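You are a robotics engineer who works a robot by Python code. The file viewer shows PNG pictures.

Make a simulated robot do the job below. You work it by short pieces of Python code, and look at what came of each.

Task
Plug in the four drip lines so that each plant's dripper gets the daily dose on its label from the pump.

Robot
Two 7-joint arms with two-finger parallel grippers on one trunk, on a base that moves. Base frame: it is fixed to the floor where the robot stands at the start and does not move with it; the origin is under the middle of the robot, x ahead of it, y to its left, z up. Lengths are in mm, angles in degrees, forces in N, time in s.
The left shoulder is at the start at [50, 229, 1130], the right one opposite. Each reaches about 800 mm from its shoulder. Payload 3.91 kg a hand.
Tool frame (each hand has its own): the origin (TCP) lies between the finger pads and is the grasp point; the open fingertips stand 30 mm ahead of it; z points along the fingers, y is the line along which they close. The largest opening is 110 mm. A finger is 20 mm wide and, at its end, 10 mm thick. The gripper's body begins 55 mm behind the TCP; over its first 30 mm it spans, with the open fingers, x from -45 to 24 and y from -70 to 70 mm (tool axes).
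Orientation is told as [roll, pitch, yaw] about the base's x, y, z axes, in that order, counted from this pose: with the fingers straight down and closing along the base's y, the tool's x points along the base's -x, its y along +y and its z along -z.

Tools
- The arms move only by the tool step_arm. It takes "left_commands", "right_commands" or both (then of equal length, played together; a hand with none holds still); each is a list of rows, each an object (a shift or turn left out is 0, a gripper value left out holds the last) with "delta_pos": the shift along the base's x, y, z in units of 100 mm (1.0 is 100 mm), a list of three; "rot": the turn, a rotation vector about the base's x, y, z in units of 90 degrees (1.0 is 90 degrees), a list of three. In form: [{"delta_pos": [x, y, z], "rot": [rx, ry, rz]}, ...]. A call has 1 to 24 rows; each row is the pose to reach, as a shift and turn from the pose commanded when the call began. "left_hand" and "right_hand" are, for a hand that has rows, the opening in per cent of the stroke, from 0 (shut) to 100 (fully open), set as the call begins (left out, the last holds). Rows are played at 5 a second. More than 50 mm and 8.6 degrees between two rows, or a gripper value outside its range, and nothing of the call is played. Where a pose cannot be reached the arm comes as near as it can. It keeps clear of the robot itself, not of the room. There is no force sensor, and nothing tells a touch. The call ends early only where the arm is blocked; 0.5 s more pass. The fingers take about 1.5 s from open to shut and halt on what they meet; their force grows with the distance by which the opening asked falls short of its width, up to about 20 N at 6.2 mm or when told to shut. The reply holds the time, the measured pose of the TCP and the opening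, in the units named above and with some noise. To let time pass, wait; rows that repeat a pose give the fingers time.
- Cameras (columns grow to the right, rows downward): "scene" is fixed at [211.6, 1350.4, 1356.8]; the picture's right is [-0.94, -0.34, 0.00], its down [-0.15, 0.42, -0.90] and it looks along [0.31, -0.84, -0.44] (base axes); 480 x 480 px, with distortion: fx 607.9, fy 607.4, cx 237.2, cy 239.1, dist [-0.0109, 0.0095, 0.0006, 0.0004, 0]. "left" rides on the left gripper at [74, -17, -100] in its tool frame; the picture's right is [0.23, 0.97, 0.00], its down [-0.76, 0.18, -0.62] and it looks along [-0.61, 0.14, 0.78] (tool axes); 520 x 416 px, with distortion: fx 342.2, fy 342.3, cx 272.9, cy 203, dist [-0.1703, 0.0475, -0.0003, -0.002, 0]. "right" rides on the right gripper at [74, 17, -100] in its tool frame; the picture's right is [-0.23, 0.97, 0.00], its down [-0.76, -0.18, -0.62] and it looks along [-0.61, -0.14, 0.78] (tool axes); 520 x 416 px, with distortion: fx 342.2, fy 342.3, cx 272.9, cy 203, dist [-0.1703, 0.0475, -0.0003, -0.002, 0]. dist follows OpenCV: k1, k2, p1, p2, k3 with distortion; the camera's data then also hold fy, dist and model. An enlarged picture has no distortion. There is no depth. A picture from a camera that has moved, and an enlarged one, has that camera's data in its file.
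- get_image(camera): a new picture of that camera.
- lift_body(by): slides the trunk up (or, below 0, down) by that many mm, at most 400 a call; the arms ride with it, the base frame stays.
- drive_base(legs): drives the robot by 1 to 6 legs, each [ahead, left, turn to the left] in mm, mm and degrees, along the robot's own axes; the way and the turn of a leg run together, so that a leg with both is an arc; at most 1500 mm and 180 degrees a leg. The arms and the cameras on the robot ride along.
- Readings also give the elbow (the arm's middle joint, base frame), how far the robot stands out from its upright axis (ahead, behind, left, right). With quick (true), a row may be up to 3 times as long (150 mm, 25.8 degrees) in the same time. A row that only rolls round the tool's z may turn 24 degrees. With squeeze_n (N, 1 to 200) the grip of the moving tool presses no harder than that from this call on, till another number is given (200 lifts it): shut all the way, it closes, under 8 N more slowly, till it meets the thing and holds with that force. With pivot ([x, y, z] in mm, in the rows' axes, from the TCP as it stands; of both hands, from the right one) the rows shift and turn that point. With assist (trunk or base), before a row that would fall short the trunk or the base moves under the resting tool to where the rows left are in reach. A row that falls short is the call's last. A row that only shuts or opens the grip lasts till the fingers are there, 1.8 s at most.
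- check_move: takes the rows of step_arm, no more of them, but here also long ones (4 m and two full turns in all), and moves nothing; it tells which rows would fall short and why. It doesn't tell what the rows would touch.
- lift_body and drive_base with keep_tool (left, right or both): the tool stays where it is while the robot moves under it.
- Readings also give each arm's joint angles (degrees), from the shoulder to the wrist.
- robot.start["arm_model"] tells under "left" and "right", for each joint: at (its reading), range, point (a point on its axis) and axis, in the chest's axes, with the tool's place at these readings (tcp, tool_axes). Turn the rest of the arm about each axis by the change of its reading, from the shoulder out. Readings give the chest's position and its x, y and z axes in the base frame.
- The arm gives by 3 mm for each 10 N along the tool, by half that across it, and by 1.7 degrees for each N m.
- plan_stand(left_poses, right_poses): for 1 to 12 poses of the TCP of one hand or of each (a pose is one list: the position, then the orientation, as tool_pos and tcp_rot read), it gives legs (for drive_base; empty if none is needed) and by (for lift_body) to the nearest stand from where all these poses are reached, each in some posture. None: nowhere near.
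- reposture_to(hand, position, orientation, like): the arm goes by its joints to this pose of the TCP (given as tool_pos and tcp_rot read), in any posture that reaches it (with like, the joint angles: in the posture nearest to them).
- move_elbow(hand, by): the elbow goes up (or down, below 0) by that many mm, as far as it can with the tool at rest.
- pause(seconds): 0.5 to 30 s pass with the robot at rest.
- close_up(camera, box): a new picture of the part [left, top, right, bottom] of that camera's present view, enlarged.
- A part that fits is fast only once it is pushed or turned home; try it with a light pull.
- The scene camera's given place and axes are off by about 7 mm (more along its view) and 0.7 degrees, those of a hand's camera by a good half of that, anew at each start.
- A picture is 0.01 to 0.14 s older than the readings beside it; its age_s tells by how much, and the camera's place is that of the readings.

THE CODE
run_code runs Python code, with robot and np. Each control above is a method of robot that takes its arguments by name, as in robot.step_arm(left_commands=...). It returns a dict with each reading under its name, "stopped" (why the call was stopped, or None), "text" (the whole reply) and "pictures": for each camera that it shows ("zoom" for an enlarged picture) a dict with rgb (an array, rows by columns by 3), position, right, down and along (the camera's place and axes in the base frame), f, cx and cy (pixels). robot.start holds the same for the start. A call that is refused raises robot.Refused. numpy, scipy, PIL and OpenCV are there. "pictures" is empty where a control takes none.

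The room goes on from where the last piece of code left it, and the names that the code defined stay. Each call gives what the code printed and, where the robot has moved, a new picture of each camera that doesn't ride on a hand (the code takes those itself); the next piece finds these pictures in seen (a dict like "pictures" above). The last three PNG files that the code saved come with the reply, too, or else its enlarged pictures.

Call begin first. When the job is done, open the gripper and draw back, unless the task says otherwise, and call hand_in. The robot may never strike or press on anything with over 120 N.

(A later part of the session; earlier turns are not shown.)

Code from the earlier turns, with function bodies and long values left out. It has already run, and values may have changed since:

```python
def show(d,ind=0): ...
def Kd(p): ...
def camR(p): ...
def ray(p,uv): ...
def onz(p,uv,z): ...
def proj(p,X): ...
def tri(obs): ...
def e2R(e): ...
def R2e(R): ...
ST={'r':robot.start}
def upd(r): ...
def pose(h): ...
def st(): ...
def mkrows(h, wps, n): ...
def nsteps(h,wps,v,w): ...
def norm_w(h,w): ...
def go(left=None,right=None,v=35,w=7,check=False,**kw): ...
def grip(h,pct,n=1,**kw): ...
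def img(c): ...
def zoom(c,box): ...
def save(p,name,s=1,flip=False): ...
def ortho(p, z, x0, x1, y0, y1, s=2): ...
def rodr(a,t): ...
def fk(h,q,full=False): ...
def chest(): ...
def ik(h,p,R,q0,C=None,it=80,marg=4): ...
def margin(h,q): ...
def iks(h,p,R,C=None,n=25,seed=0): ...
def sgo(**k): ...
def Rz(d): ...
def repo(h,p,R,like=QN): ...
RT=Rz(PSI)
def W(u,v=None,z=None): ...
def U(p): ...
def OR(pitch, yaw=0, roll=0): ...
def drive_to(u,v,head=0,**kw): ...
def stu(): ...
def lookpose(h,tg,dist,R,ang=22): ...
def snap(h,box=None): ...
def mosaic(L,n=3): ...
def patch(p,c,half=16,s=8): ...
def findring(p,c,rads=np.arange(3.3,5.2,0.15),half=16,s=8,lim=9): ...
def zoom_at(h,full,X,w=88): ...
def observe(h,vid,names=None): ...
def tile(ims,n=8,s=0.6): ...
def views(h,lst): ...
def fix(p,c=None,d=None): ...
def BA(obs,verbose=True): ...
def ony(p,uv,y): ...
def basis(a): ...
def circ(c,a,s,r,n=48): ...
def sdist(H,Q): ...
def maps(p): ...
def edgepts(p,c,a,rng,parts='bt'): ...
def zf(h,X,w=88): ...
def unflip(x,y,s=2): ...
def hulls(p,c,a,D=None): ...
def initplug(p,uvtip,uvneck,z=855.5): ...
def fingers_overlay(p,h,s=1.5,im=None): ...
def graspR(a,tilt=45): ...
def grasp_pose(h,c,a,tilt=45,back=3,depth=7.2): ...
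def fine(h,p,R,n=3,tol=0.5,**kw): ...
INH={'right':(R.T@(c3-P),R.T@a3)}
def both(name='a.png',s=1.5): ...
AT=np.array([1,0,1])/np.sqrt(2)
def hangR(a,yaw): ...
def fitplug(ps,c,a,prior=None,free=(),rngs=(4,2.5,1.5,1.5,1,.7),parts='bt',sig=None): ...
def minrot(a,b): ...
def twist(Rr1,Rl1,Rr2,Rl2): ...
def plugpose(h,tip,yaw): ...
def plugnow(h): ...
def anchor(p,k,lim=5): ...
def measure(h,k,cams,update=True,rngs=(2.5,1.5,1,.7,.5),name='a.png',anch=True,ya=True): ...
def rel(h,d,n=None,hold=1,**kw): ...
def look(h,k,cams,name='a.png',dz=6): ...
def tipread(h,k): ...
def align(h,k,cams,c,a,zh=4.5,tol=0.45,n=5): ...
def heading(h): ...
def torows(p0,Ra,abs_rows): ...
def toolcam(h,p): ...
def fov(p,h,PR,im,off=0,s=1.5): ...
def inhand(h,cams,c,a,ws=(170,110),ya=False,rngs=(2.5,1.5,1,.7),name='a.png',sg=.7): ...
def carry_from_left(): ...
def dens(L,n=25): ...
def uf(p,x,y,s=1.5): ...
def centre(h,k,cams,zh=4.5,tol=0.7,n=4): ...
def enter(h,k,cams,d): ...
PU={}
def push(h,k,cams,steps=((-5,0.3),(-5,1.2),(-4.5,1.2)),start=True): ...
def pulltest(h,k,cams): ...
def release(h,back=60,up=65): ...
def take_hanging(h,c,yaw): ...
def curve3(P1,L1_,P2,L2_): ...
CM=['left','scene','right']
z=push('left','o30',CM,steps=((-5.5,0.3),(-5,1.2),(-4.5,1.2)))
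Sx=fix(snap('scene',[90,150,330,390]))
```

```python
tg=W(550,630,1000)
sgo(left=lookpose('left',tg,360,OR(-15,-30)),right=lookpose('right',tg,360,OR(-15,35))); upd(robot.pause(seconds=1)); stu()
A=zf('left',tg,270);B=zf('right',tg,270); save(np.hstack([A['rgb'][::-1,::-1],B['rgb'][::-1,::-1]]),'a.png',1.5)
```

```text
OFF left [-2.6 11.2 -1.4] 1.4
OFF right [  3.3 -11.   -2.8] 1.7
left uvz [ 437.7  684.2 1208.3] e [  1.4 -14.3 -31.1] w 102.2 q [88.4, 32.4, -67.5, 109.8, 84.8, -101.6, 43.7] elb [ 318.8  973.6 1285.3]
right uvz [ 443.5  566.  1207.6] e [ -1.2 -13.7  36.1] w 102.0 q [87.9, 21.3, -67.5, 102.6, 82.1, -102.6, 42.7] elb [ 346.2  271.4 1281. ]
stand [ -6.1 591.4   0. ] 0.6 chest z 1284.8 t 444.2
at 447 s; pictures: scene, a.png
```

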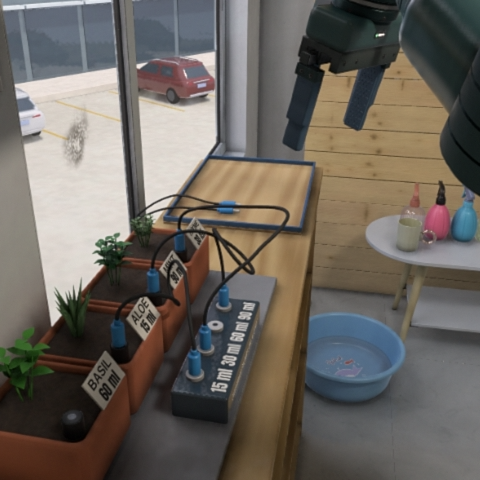

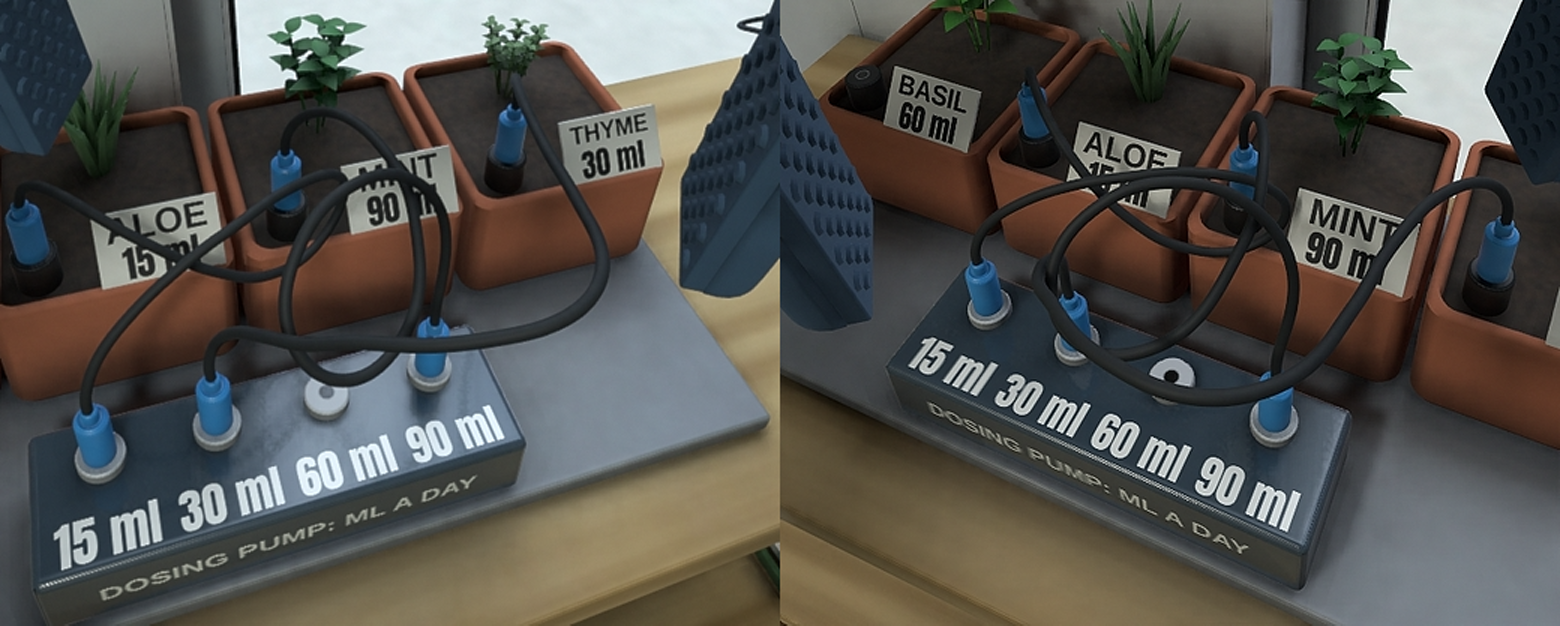

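```python
d=RT@np.array([0,1.,0])
upd(robot.step_arm(left_commands=[{'delta_pos':list(map(float,d*k))} for k in(.3,.6,.7)],right_commands=[{'delta_pos':list(map(float,-d*k))} for k in(.3,.6,.7)])); stu()
def handpts(P,R,w):
    pts=[[x,s*(w/2+t),z] for x in(-10,10) for s in(1,-1) for t,z in((0,30),(12,30),(20,0),(22,-30),(22,-55))]
    pts+=[[x,y,z] for x in(-45,-10,24) for y in(-70,-35,0,35,70) for z in(-55,-80,-105)]+[[x,y,z] for x in(70,97) for y in(-32,0,32) for z in(-90,-125)]+[[x,y,z] for x in(-45,45) for y in(-45,45) for z in(-140,-190,-230)]
    return np.array(pts,float)@R.T+P
_sgo=sgo
def sgo(**k):
    Wp={h:norm_w(h,k[h]) for h in('left','right') if k.get(h) is not None}
    ns=[nsteps(h,Wp[h],k.get('v',35),k.get('w',7)) for h in Wp]; n=list(np.max(np.array(ns),axis=0)); N=sum(n)
    A_={h:(mkrows(h,Wp[h],n) if h in Wp else [pose(h)]*N) for h in('left','right')}
    wd={h:max(ST['r'][h+'_gripper_width'],1.1*k.get(h+'_hand',0)) for h in('left','right')}
    m=min(np.linalg.norm(handpts(*A_['left'][i],wd['left'])[:,None]-handpts(*A_['right'][i],wd['right'])[None],axis=2).min() for i in range(N))
    if m<40: print('NOT MOVED: hands would come within',round(m)); return False
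    return _sgo(**k)
f=lambda p,L,o=0:[uf(p,x-o,y) for x,y in L]
print('thyme'); curve3(A,f(A,[(213,360),(235,334),(290,341),(380,345),(480,342),(560,322),(598,285),(595,235),(570,185),(535,125)]),B,f(B,[(1068,290),(1055,262),(1040,275),(1055,320),(1100,365),(1170,395),(1240,395),(1300,368),(1350,305),(1395,235),(1440,192),(1480,185),(1505,205)],780))
print('mint'); curve3(A,f(A,[(437,310),(445,230),(425,185),(385,173),(340,190),(300,245),(285,305),(305,360),(345,379),(390,358),(415,300),(417,240),(395,175),(360,128),(320,112)]),B,f(B,[(1277,365),(1292,290),(1280,225),(1235,185),(1170,172),(1110,195),(1065,240),(1052,285),(1075,335),(1115,354),(1165,340),(1215,295),(1245,240),(1262,180),(1262,130),(1250,116)],780))
```

```text
left uvz [ 436.   741.5 1210.7] e [ -0.  -15.1 -29.9] w 110.1 q [87.1, 43.2, -64.7, 113.4, 87.7, -100.4, 38.1] elb [ 283.  1020.9 1278.6]
right uvz [ 441.7  508.6 1207.3] e [ -0.3 -14.7  34.8] w 109.4 q [89.2, 32.9, -68.1, 108.7, 86.3, -99.5, 39.8] elb [ 321.1  213.3 1283.7]
stand [ -6.2 591.4   0. ] 0.6 chest z 1280.6 t 450.6
thyme
0 [(0.5, [571.0, 698.0, 954.0]), (1.7, [561.0, 698.0, 968.0]), (7.3, [952.0, 665.0, 391.0])]
1 [(7.6, [907.0, 644.0, 492.0])]
2 [(0.2, [539.0, 672.0, 999.0]), (2.0, [528.0, 674.0, 1015.0]), (7.2, [753.0, 622.0, 683.0])]
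3 [(2.8, [503.0, 651.0, 1038.0]), (6.6, [611.0, 606.0, 869.0])]
4 [(3.8, [485.0, 625.0, 1053.0]), (5.7, [525.0, 600.0, 989.0])]
5 [(4.2, [473.0, 608.0, 1073.0]), (5.3, [489.0, 595.0, 1046.0])]
6 [(3.2, [459.0, 611.0, 1107.0]), (6.2, [496.0, 578.0, 1049.0])]
7 [(0.5, [464.0, 613.0, 1122.0]), (1.7, [461.0, 615.0, 1126.0]), (7.3, [518.0, 566.0, 1046.0])]
8 [(8.2, [545.0, 560.0, 1043.0])]
9 [(9.2, [586.0, 553.0, 1036.0])]
mint
0 [(0.0, [574.0, 594.0, 943.0]), (7.2, [492.0, 638.0, 1066.0]), (10.2, [527.0, 619.0, 1013.0])]
1 [(1.1, [580.0, 592.0, 990.0]), (5.7, [501.0, 634.0, 1089.0]), (11.5, [551.0, 607.0, 1026.0])]
2 [(2.0, [588.0, 600.0, 1012.0]), (4.7, [525.0, 630.0, 1083.0]), (12.4, [573.0, 607.0, 1029.0])]
3 [(2.8, [591.0, 617.0, 1021.0]), (4.0, [555.0, 632.0, 1060.0]), (12.7, [599.0, 614.0, 1013.0])]
4 [(2.6, [624.0, 626.0, 981.0]), (4.2, [570.0, 643.0, 1039.0]), (12.6, [627.0, 625.0, 977.0])]
5 [(1.6, [691.0, 629.0, 867.0]), (5.2, [557.0, 663.0, 1029.0]), (12.0, [650.0, 639.0, 917.0])]
6 [(0.8, [719.0, 633.0, 776.0]), (6.1, [543.0, 672.0, 1017.0]), (11.1, [640.0, 650.0, 883.0])]
7 [(7.4, [530.0, 669.0, 999.0]), (10.1, [587.0, 654.0, 910.0])]
8 [(8.6, [530.0, 653.0, 980.0]), (9.1, [538.0, 650.0, 967.0])]
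9 [(8.0, [506.0, 646.0, 1025.0]), (9.2, [524.0, 637.0, 995.0])]
10 [(0.2, [590.0, 598.0, 931.0]), (6.9, [497.0, 643.0, 1066.0]), (10.5, [543.0, 621.0, 999.0])]
11 [(1.1, [597.0, 597.0, 967.0]), (5.7, [508.0, 639.0, 1079.0]), (11.5, [564.0, 613.0, 1008.0])]
12 [(2.6, [589.0, 614.0, 1020.0]), (4.2, [548.0, 631.0, 1066.0]), (12.6, [592.0, 612.0, 1017.0])]
13 [(13.7, [618.0, 620.0, 1023.0])]
14 []
at 451 s; pictures: scene
```

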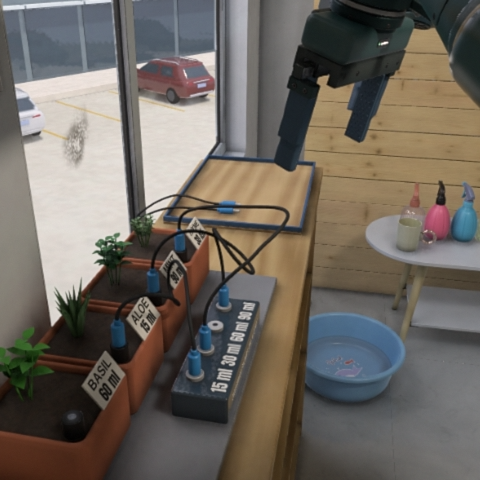

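```python
sgo(left=(W(430,800,1130),OR(-20,-10)),right=(W(430,430,1130),OR(-20,10)))
drive_to(0,120); drive_to(120,120); stu()
sgo(left=(W(570,290,1040),OR(-25,-50)),right=(W(620,60,1030),OR(-5,10)),v=30); upd(robot.pause(seconds=0.7)); stu()
A,B=both()
```

```text
stand [  2.6 119.7   0. ] 0.6999999999999993
stand [121.6 121.1   0. ] 0.8000000000000007
left uvz [ 555.5  330.9 1130.7] e [  0.  -19.9 -10. ] w 110.1 q [75.3, 56.5, -68.1, 124.2, 72.4, -90.7, 53.4] elb [ 351.3  600.4 1246.1]
right uvz [ 557.8  -38.7 1129.4] e [  0.1 -20.1  10.3] w 109.4 q [78.5, 49.3, -72.0, 123.9, 70.8, -92.3, 61.4] elb [ 395.3 -325.  1247.9]
stand [121.6 121.1   0. ] 0.8 chest z 1284.9 t 458.5
OFF right [1.6 0.3 3.5] 0.3
left uvz [ 569.1  291.1 1038.4] e [ -0.  -25.2 -50. ] w 110.1 q [63.6, 55.6, -72.9, 116.8, 71.0, -67.2, 8.8] elb [ 339.3  597.9 1205.4]
right uvz [ 621.6   59.9 1033.5] e [-0.1 -5.2 10.1] w 109.4 q [73.6, 22.7, -78.9, 89.2, 70.6, -91.3, 54.9] elb [ 460.6 -206.4 1206. ]
stand [122.1 121.1   0. ] 0.8 chest z 1285.0 t 461.5
at 462 s; pictures: scene, a.png
```

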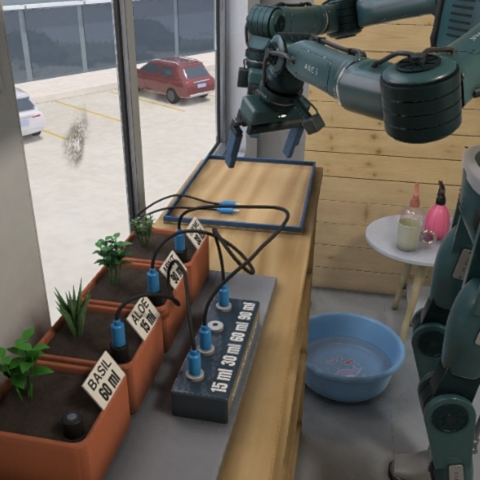

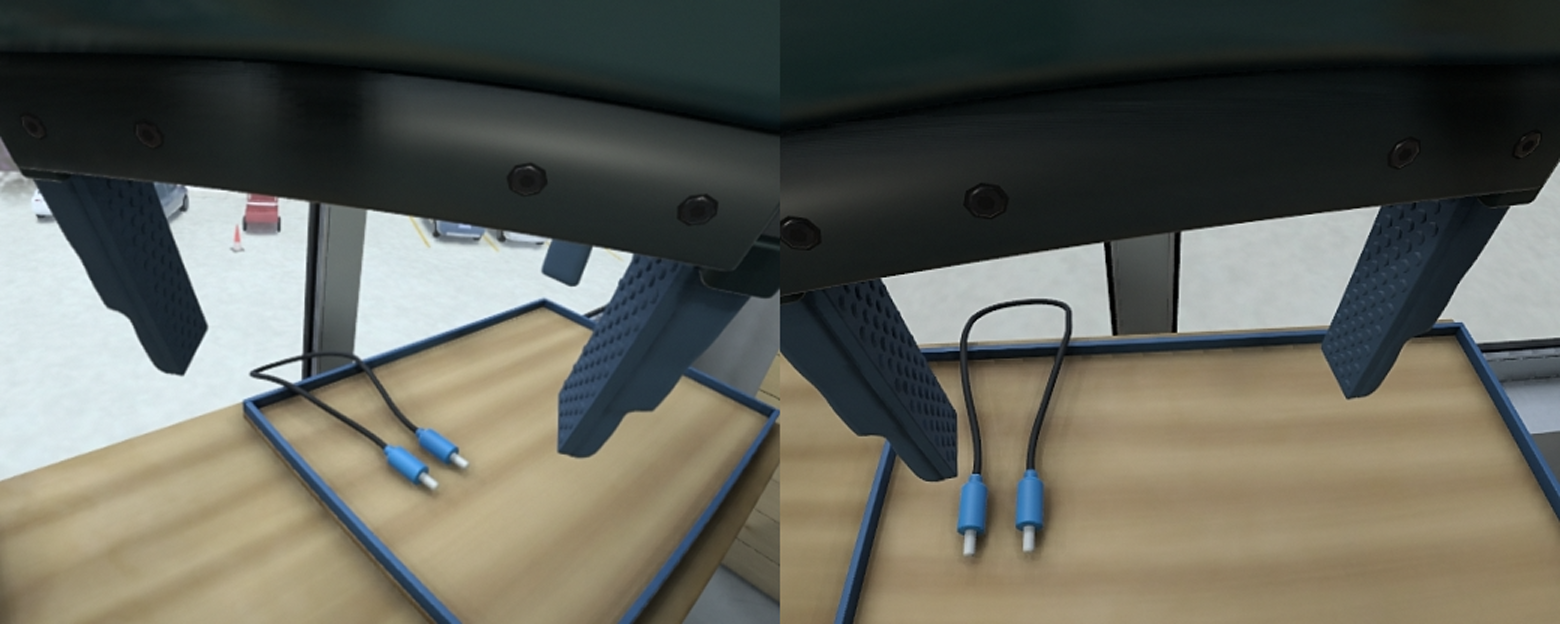

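```python
c,a=initplug(B,unflip(1028-780,551,1.5),unflip(1031-780,470,1.5)); ps=[zf('right',c),zf('left',c)]
c,a,e,im=fitplug(ps,c,a); print(U(c),U(a)*100,e)
upd(robot.lift_body(by=-35))
yaw=np.degrees(np.arctan2(*(-U(a))[1::-1])); print(yaw); RV=OR(0,yaw); GV=c+[0,0,30-6.0]
print(sgo(left=(W(560,320,1030),OR(-28,-52))))
print(sgo(right=[(GV+[0,0,90],RV),(GV+[0,0,28],RV)],right_hand=20)); upd(robot.pause(seconds=0.7)); stu()
c,a,ct,at,R=inhand('right',['right','left'],c,a,ws=(170,100))
```

```text
[664.6 130.4 853.4] [-99.8  -6.5   0.3] (0.027, 276, [[0.03, -0.23, 0.06, 0.0], [0.09, 0.23, -0.01, 0.04]])
3.7215729184217765
True
True
left uvz [ 560.   319.9 1030.6] e [ -0.2 -27.8 -51.8] w 110.1 q [64.3, 63.0, -70.6, 119.6, 77.5, -64.5, 2.0] elb [ 311.2  620.6 1192.2]
right uvz [665.2 130.3 905.9] e [0.  0.2 3.9] w 21.6 q [68.2, 1.3, -81.4, 52.4, 68.1, -83.0, 47.7] elb [ 467.1  -91.7 1139.9]
stand [122.1 121.1   0. ] 0.8 chest z 1251.4 t 465.7
[662.4 130.4 854.6] [-99.8  -6.4   0.8] (0.044, 258, [[0.0, 0.0, 0.01, -0.04], [-0.55, -1.19, -0.1, -0.01]])
in tool [ 0.6  0.6 50.7] [100.    0.1  -0.5] s_corner 9.5 depth -20.7
at 466 s; pictures: scene, a.png
```

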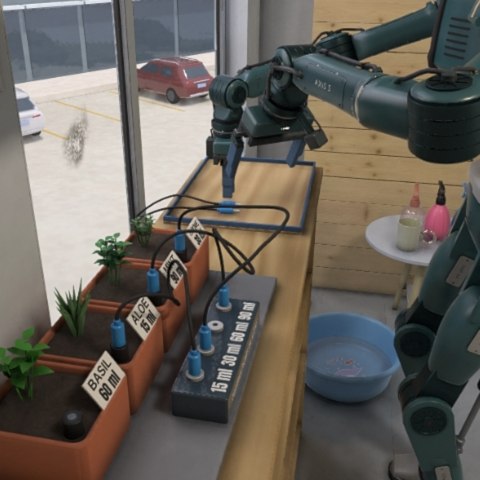

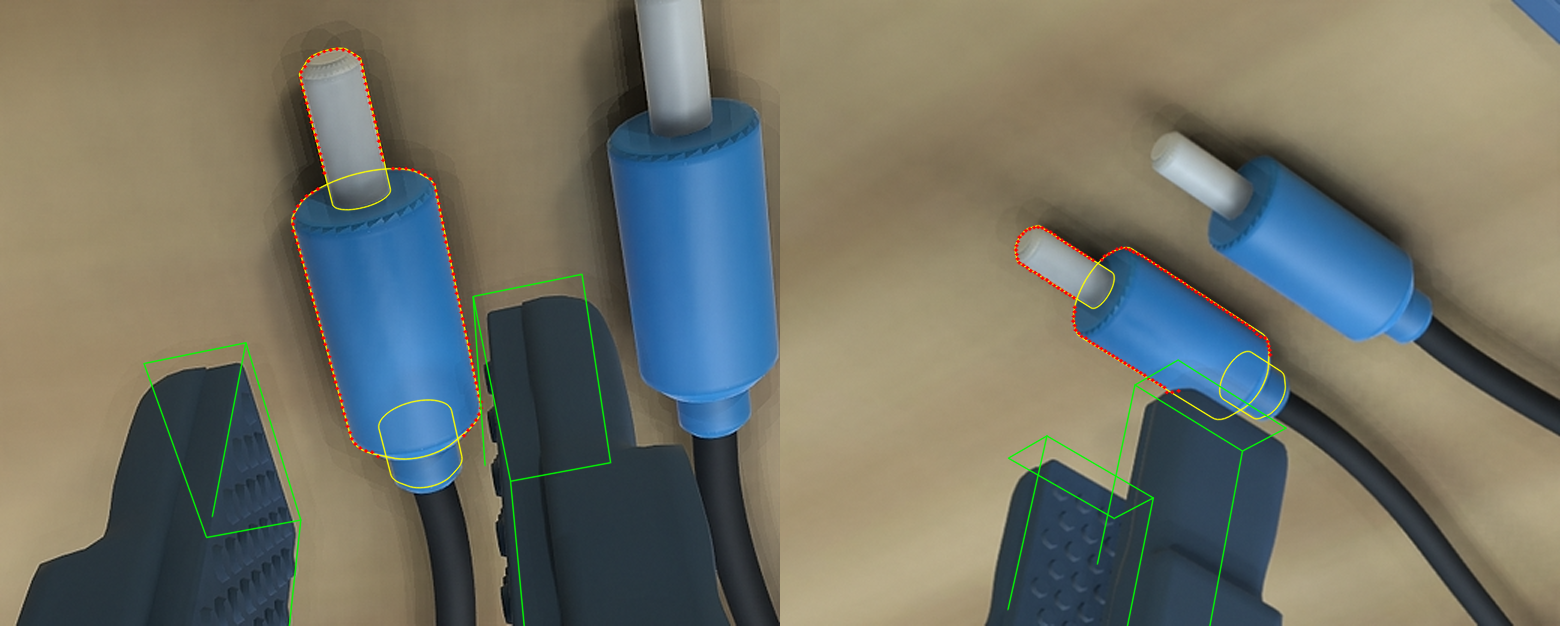

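```python
rel('right',[0,0,-26.5],n=7,hold=2); grip('right',0,n=3); print(ST['r']['right_gripper_width']); P0,_=pose('right'); ZG=P0[2]; print(U(P0))
if 12<ST['r']['right_gripper_width']<15:
    print(sgo(right=[(P0+[0,0,60],RV),(W(640,60,ZG+110),OR(0,50)),(W(640,-20,ZG+90),OR(0,110)),(W(660,-50,ZG+40),OR(0,165))],v=15,w=6)); upd(robot.pause(seconds=1)); stu()
both(); save(snap('scene',[130,100,350,280]),'b.png',1.6)
```

```text
13.8
[662.9 129.7 879.6]
True
left uvz [ 560.   319.9 1030.7] e [ -0.1 -27.8 -51.8] w 110.1 q [64.7, 63.1, -70.4, 119.7, 77.9, -64.9, 2.1] elb [ 313.6  622.  1188.8]
right uvz [660.1 -50.5 921.2] e [ -0.1   0.3 165. ] w 13.8 q [73.3, 31.5, -88.9, 76.2, 77.7, -79.1, -118.5] elb [ 443.8 -249.8 1170.6]
stand [122.1 121.1   0. ] 0.8 chest z 1250.0 t 478.2
at 478 s; pictures: scene, a.png, b.png
```

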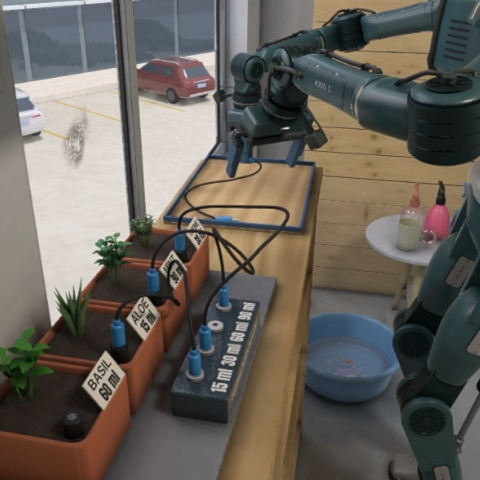

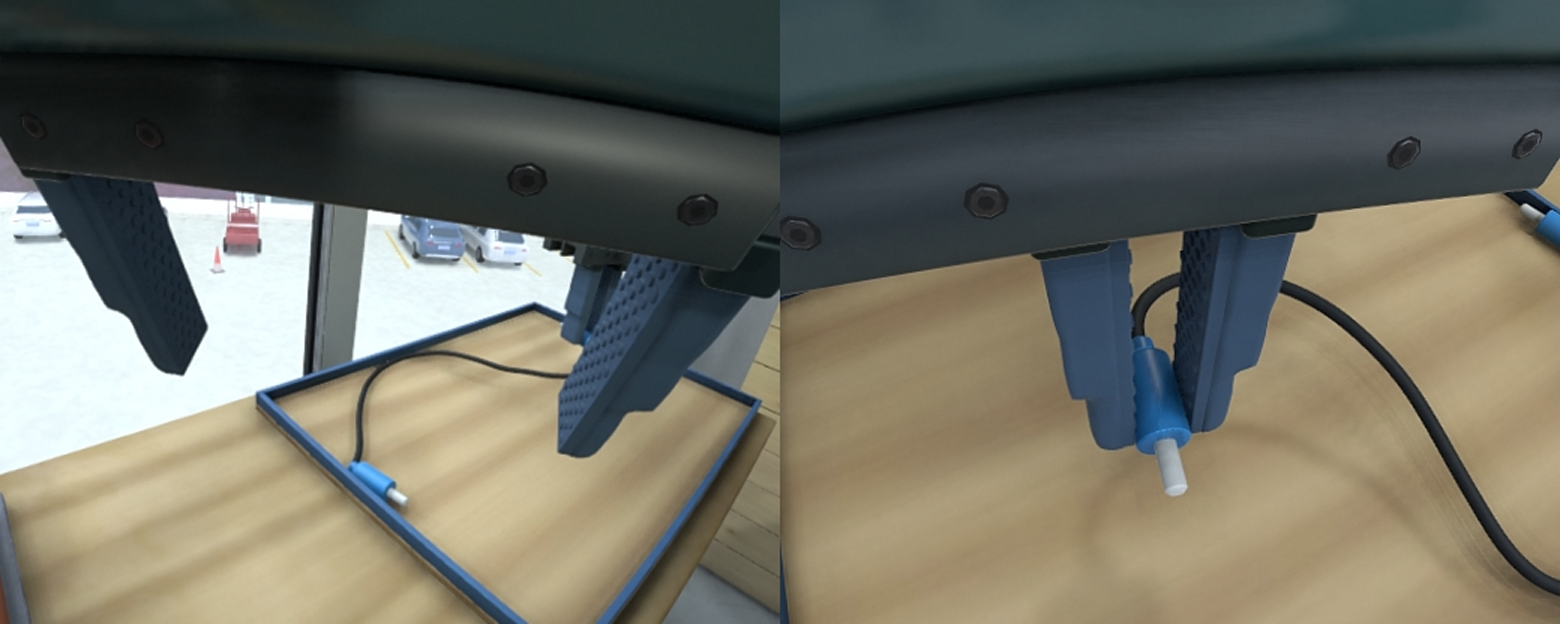

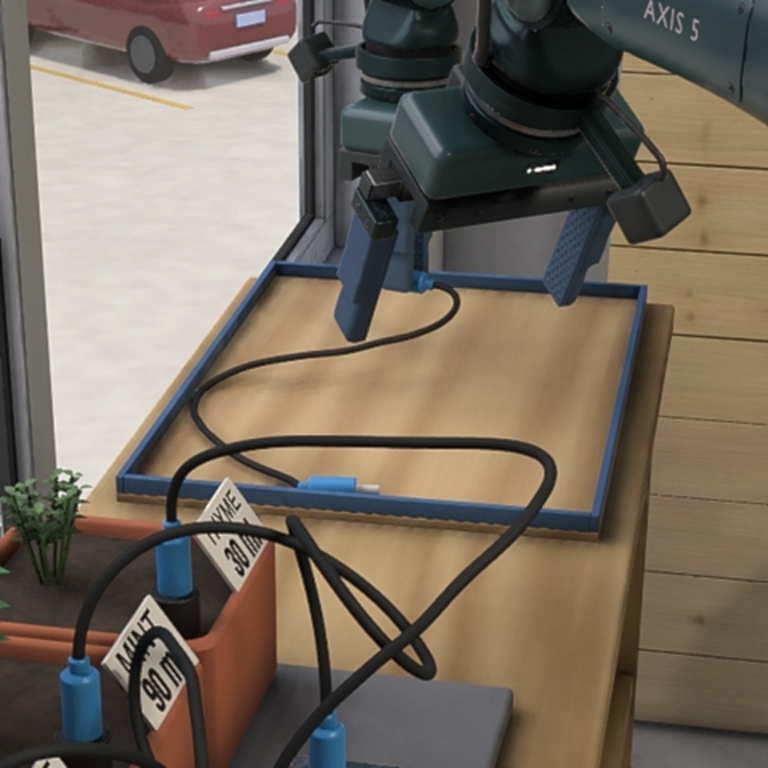

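```python
print(sgo(right=[(W(600,-30,ZG+35),OR(0,110)),(W(520,-10,ZG+35),OR(0,70)),(W(500,-60,ZG+35),OR(0,100)),(W(560,-90,ZG+30),OR(0,150)),(W(700,-80,ZG+15),OR(0,165))],v=15,w=6)); upd(robot.pause(seconds=1)); stu()
both(); save(snap('scene',[130,100,350,280]),'b.png',1.6)
```

```text
True
left uvz [ 560.   319.9 1030.7] e [ -0.1 -27.8 -51.8] w 110.1 q [64.7, 63.1, -70.4, 119.8, 77.9, -64.9, 2.1] elb [ 313.6  622.  1188.8]
right uvz [698.9 -79.7 894.2] e [  0.    0.2 165.1] w 13.7 q [72.9, 27.3, -90.8, 60.4, 80.6, -75.0, -129.9] elb [ 449.8 -231.4 1163.6]
stand [122.1 121.1   0. ] 0.8 chest z 1249.8 t 488.5
at 488 s; pictures: scene, a.png, b.png
```

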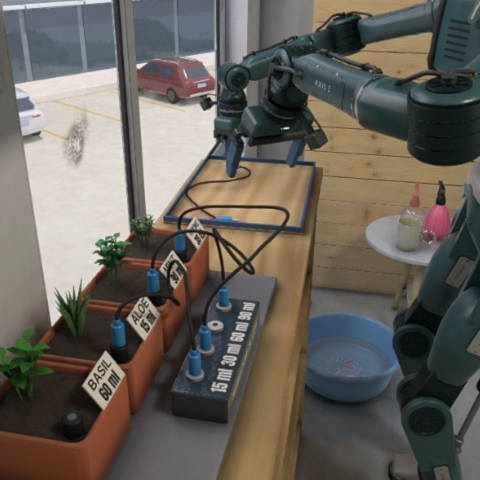

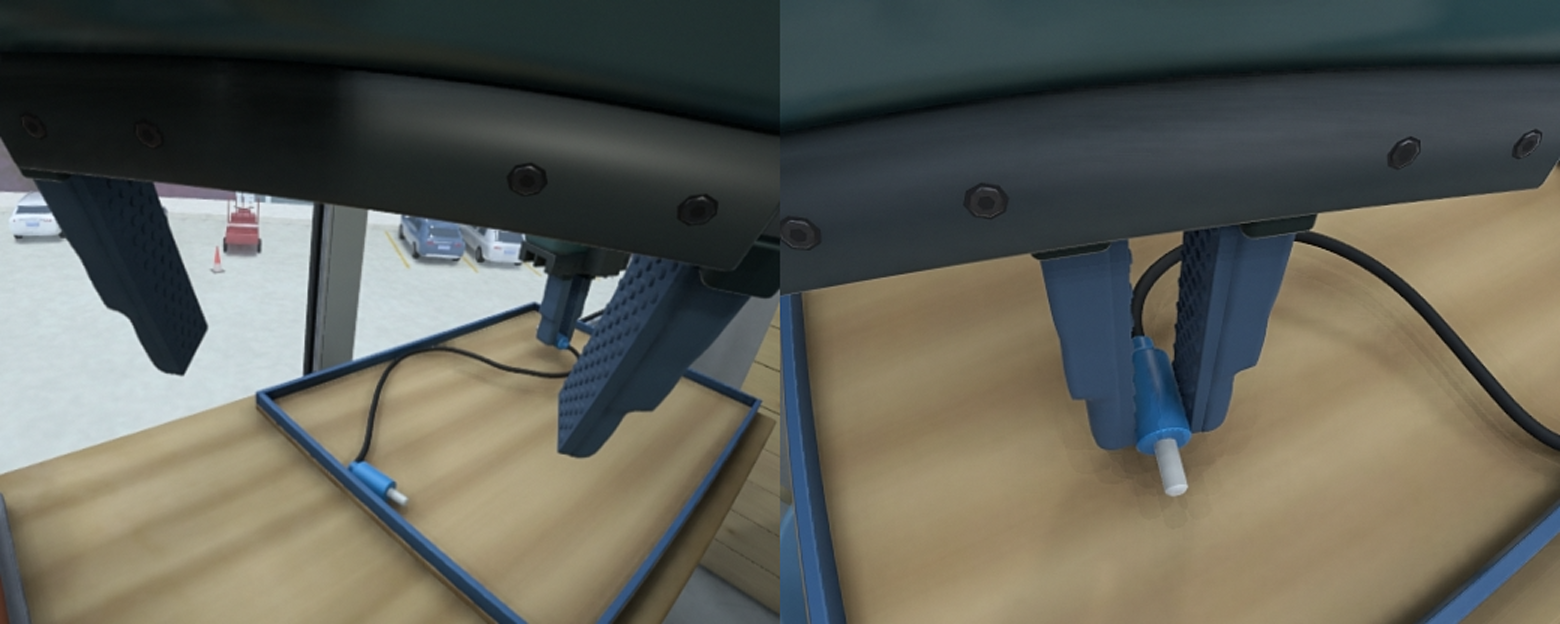

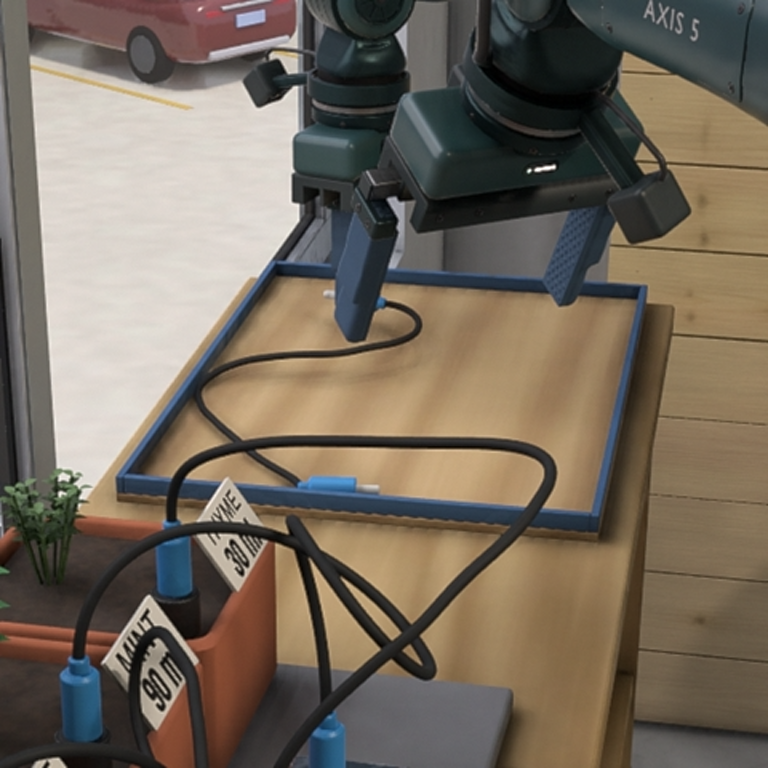

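```python
sgo(left=(W(520,340,1050),OR(-40,-45)))
ok=sgo(right=[(W(680,-20,1000),OR(-15,0,180)),(W(670,60,1130),OR(-45,15,180)),(W(680,90,1280),OR(-65,20,180)),(W(690,90,1450),OR(-80,20,-170))],v=18,w=6); upd(robot.pause(seconds=3)); stu()
A,B=both(); Sx=fix(snap('scene',[170,40,330,200])); save(Sx,'b.png',1.5)
```

```text
left uvz [ 521.6  339.  1049.5] e [  0.1 -39.9 -45. ] w 110.1 q [58.3, 78.9, -68.2, 133.2, 72.7, -47.7, 10.3] elb [ 238.2  649.3 1212.9]
right uvz [ 689.1   88.4 1449.6] e [-43.9  75.9 155.1] w 13.7 q [110.5, 28.4, -71.5, 97.8, 47.6, -66.4, -112.3] elb [ 440.4 -236.8 1353.6]
stand [122.1 121.1   0. ] 0.8 chest z 1248.4 t 500.9
at 504 s; pictures: scene, a.png, b.png
```

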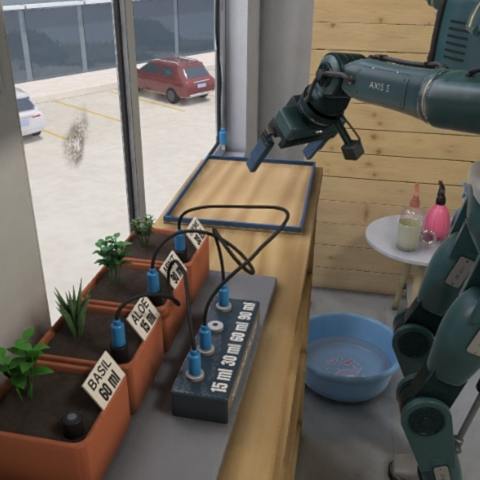

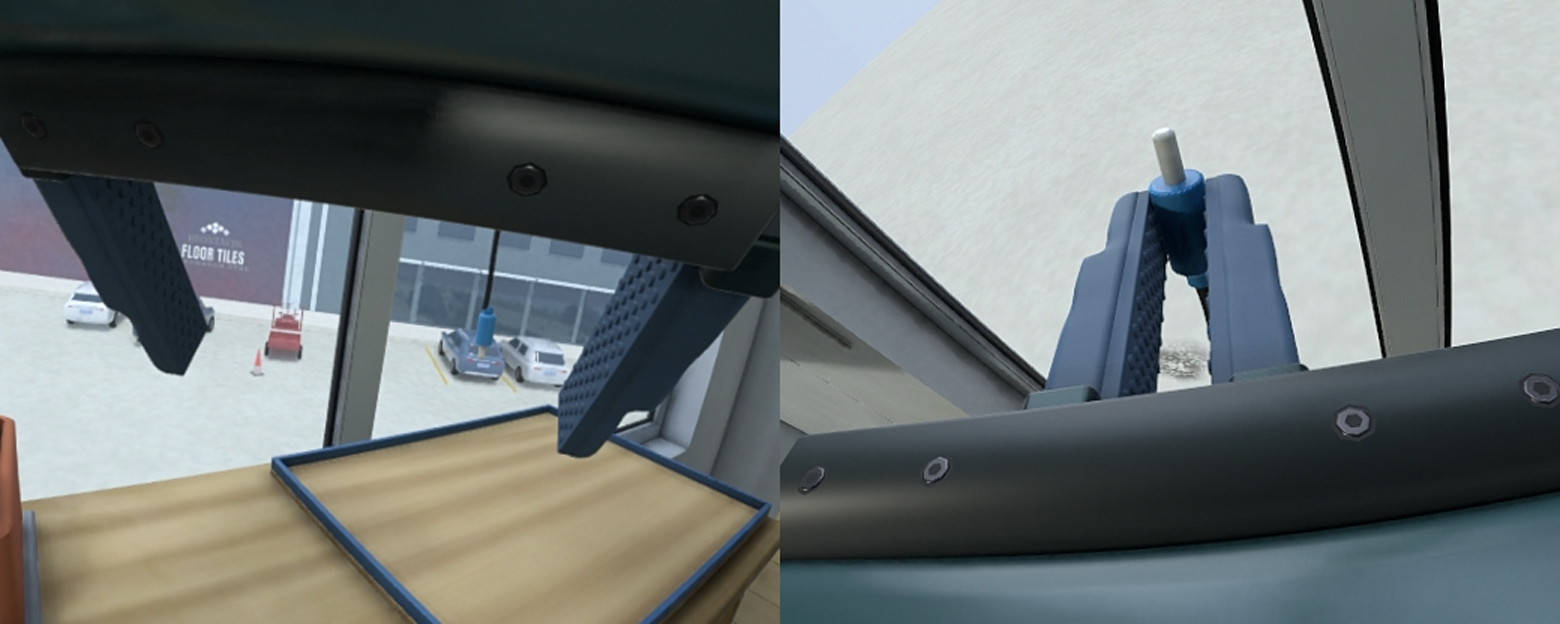

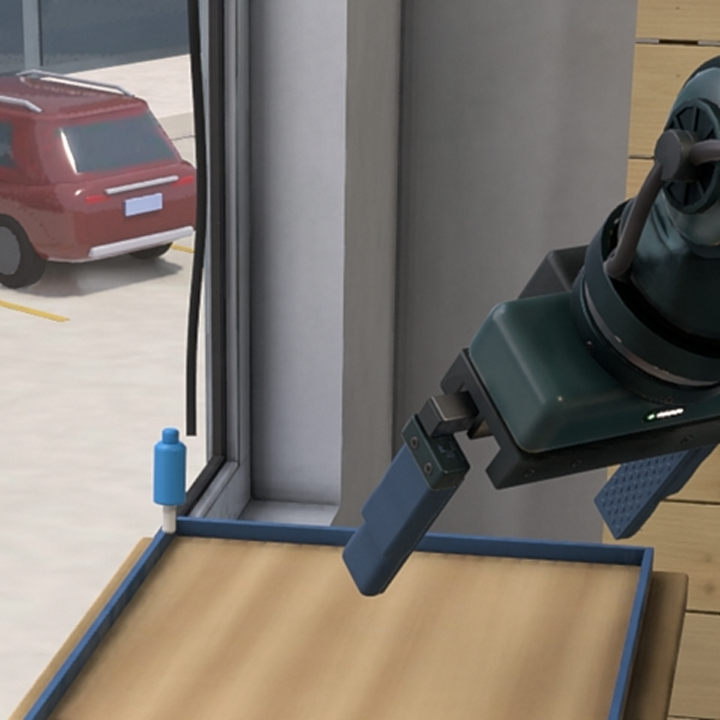

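```python
upd(robot.pause(seconds=8)); L=[]
for i in range(3):
    upd(robot.pause(seconds=0.5)); Sx=fix(snap('scene',[170,40,330,200])); L.append(Sx['rgb'][150:420,40:260])
save(np.hstack(L),'b.png',2); A,B=both()
```

```text
at 517 s; pictures: scene, b.png, a.png
```

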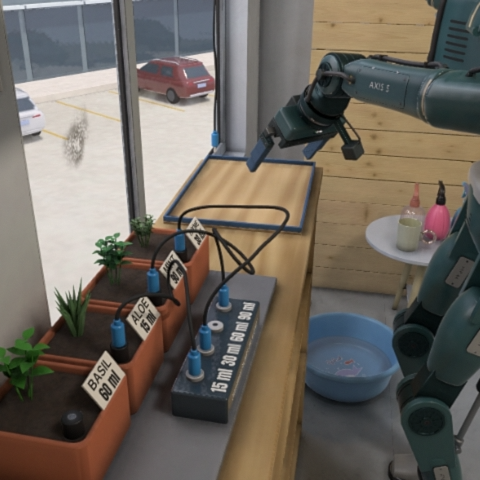

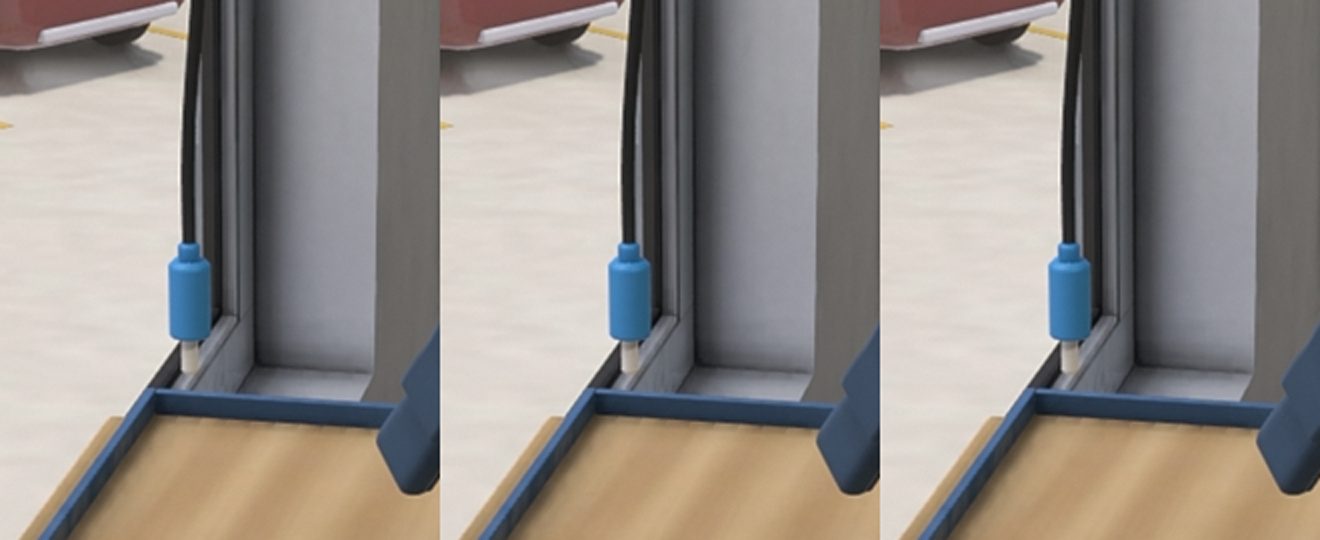

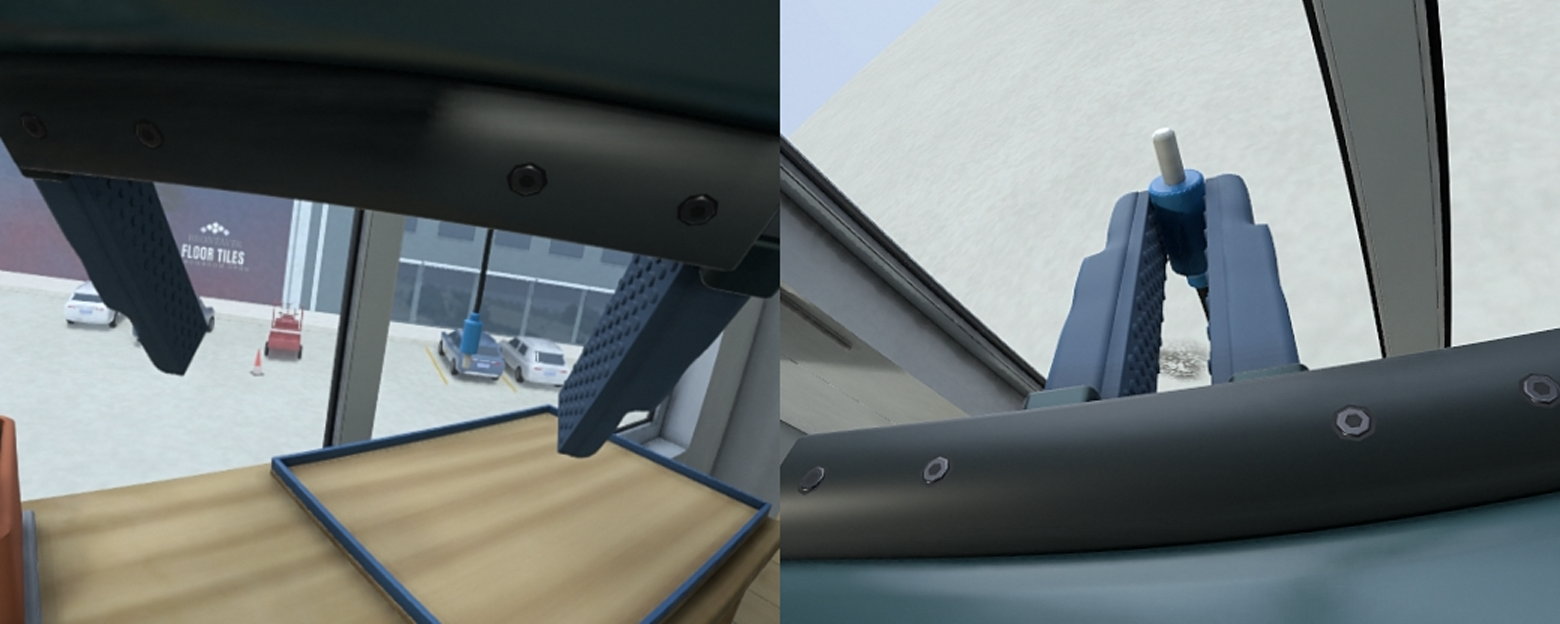

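```python
c,e=tri([(A,unflip(470,337,1.5)),(Sx,(40+(1070-880)/2,150+300/2))]); print(U(c),e)
c,a,ct,at,R=take_hanging('left',c,-20)
```

```text
[701.   99.8 987.6] [0. 0.]
[700.6  99.3 986.8] [   1.1   -1.9 -100. ] (0.039, 227, [[-0.0, 0.0, -0.04, 0.01], [0.75, 0.89, 0.02, 0.12]])
in tool [-53.9  -1.2  83.2] [69.6 -1.4 71.8] s_corner 6.3 depth -6.4
[701.9  98.1 985.3] [   1.4   -1.5 -100. ] (0.043, 179, [[-0.0, 0.0, -0.23, 0.02], [-0.11, 1.86, -0.12, 0.01]])
in tool [ 2.7  0.1 25.6] [70.5  0.2 70.9] s_corner 8.3 depth -6.0
at 523 s; pictures: scene, a.png, b.png
```

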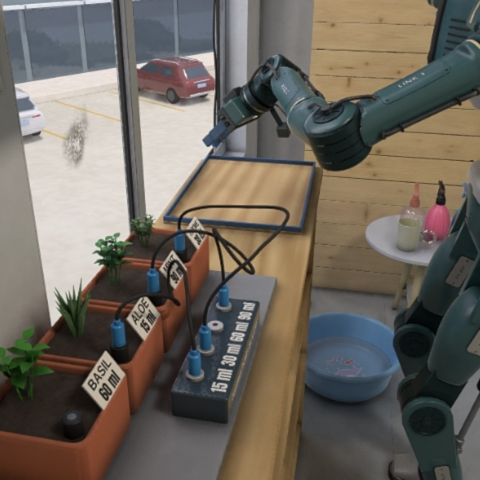

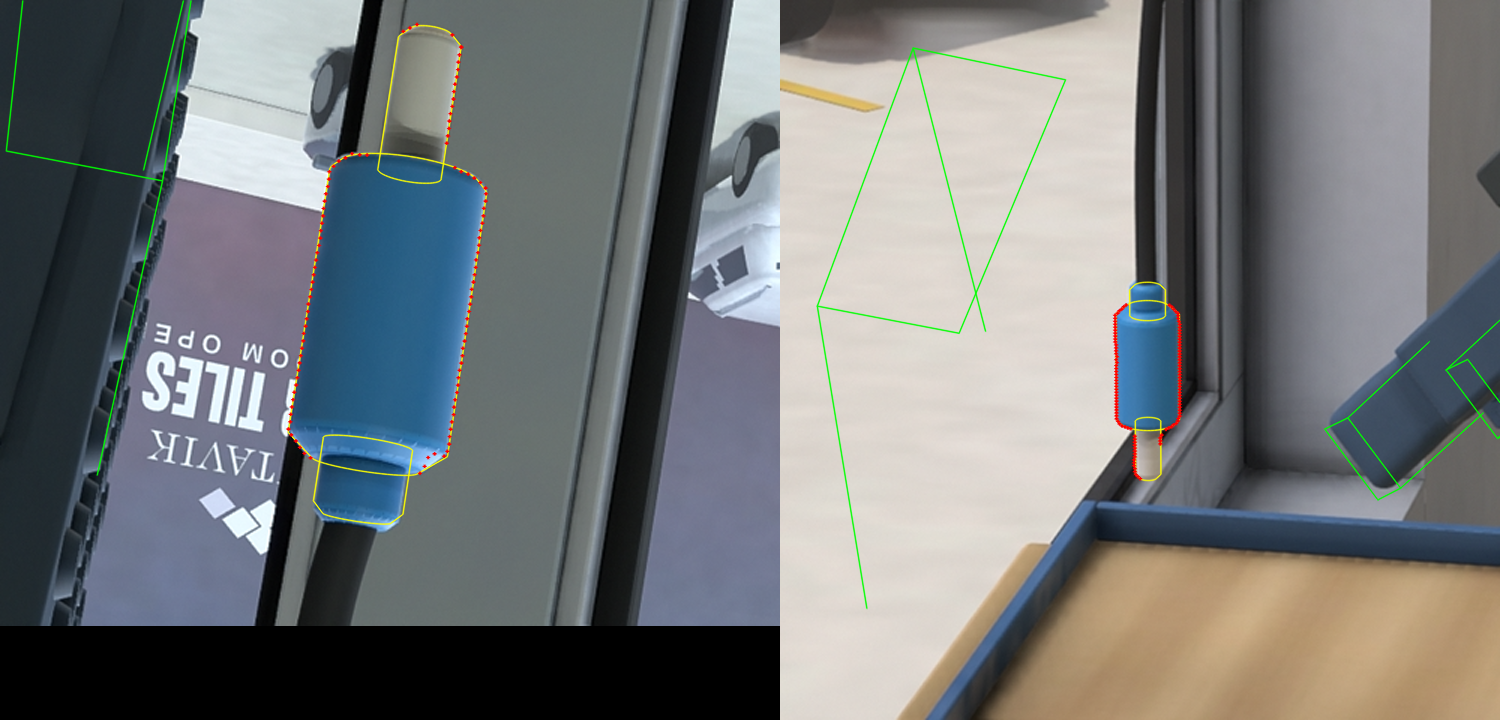

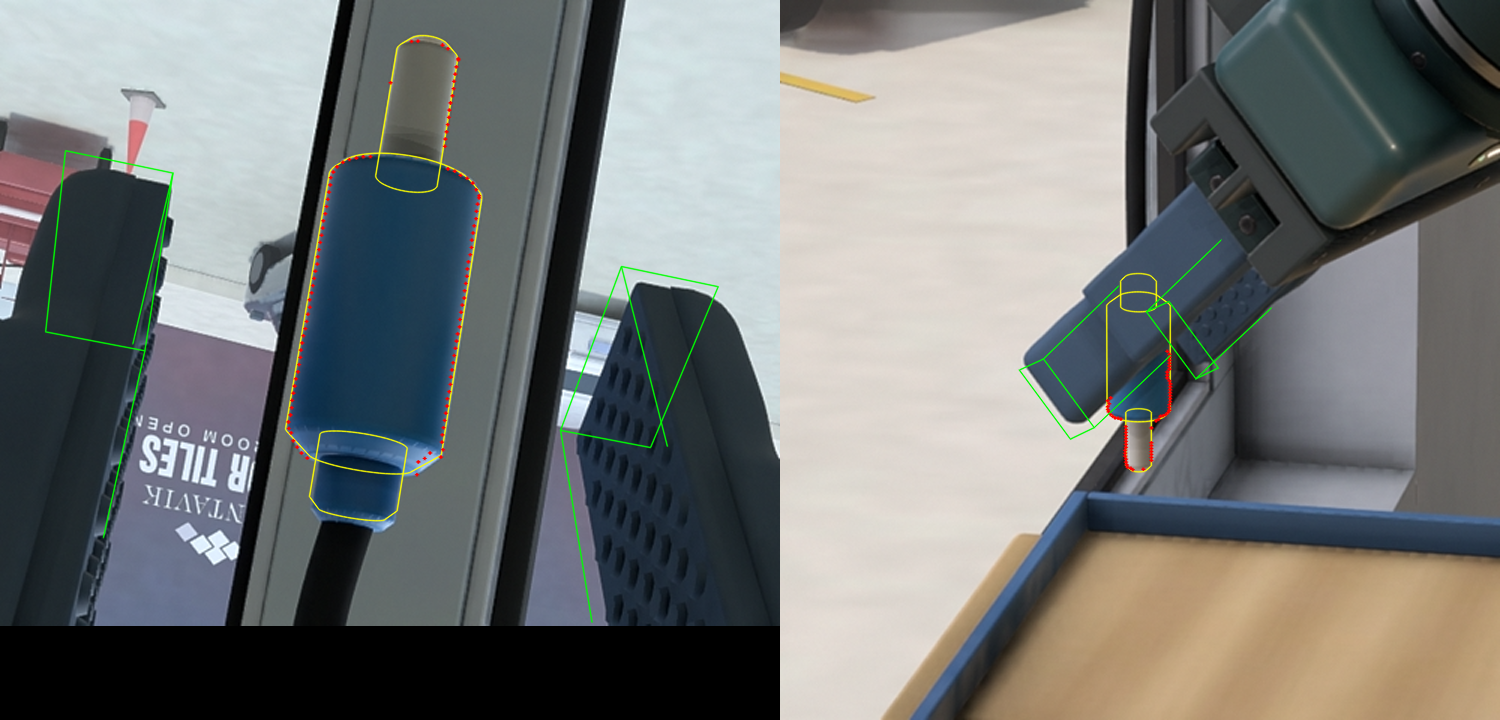

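```python
rel('left',[0,0,-1.5],n=1); grip('left',0,n=4); print(ST['r']['left_gripper_width']); INH['left']=(np.array([2.0,0.3,24.]),AT.copy())
ok=sgo(left=[(W(690,170,1080),OR(-48,-18,20)),(W(680,230,1220),OR(-62,-18,90)),(W(690,180,1370),OR(-75,-20,135)),(W(700,120,1430),OR(-80,-20,160))],
       right=[(W(685,10,1390),OR(-80,20,-150)),(W(680,-40,1220),OR(-80,20,-90)),(W(665,30,1060),OR(-80,20,-30)),(W(655,105,1000),OR(-80,20,0))],v=20,w=6); print(ok); upd(robot.pause(seconds=1)); stu()
both(); save(snap('scene',[130,0,370,240]),'b.png',1.6)
```

```text
13.6
True
left uvz [ 699.1  121.2 1428.5] e [  63.1   67.6 -135.4] w 13.6 q [121.2, 24.1, -89.8, 94.6, 49.3, -55.7, -89.4] elb [ 420.8  460.  1397.7]
right uvz [ 653.7  103.9 1000.5] e [ -0.1 -79.6  20.1] w 13.7 q [10.9, 8.0, -35.0, 106.3, -19.7, -36.0, 31.6] elb [ 251.4 -139.6  949.8]
stand [122.1 121.1   0. ] 0.8 chest z 1248.4 t 533.6
at 534 s; pictures: scene, a.png, b.png
```

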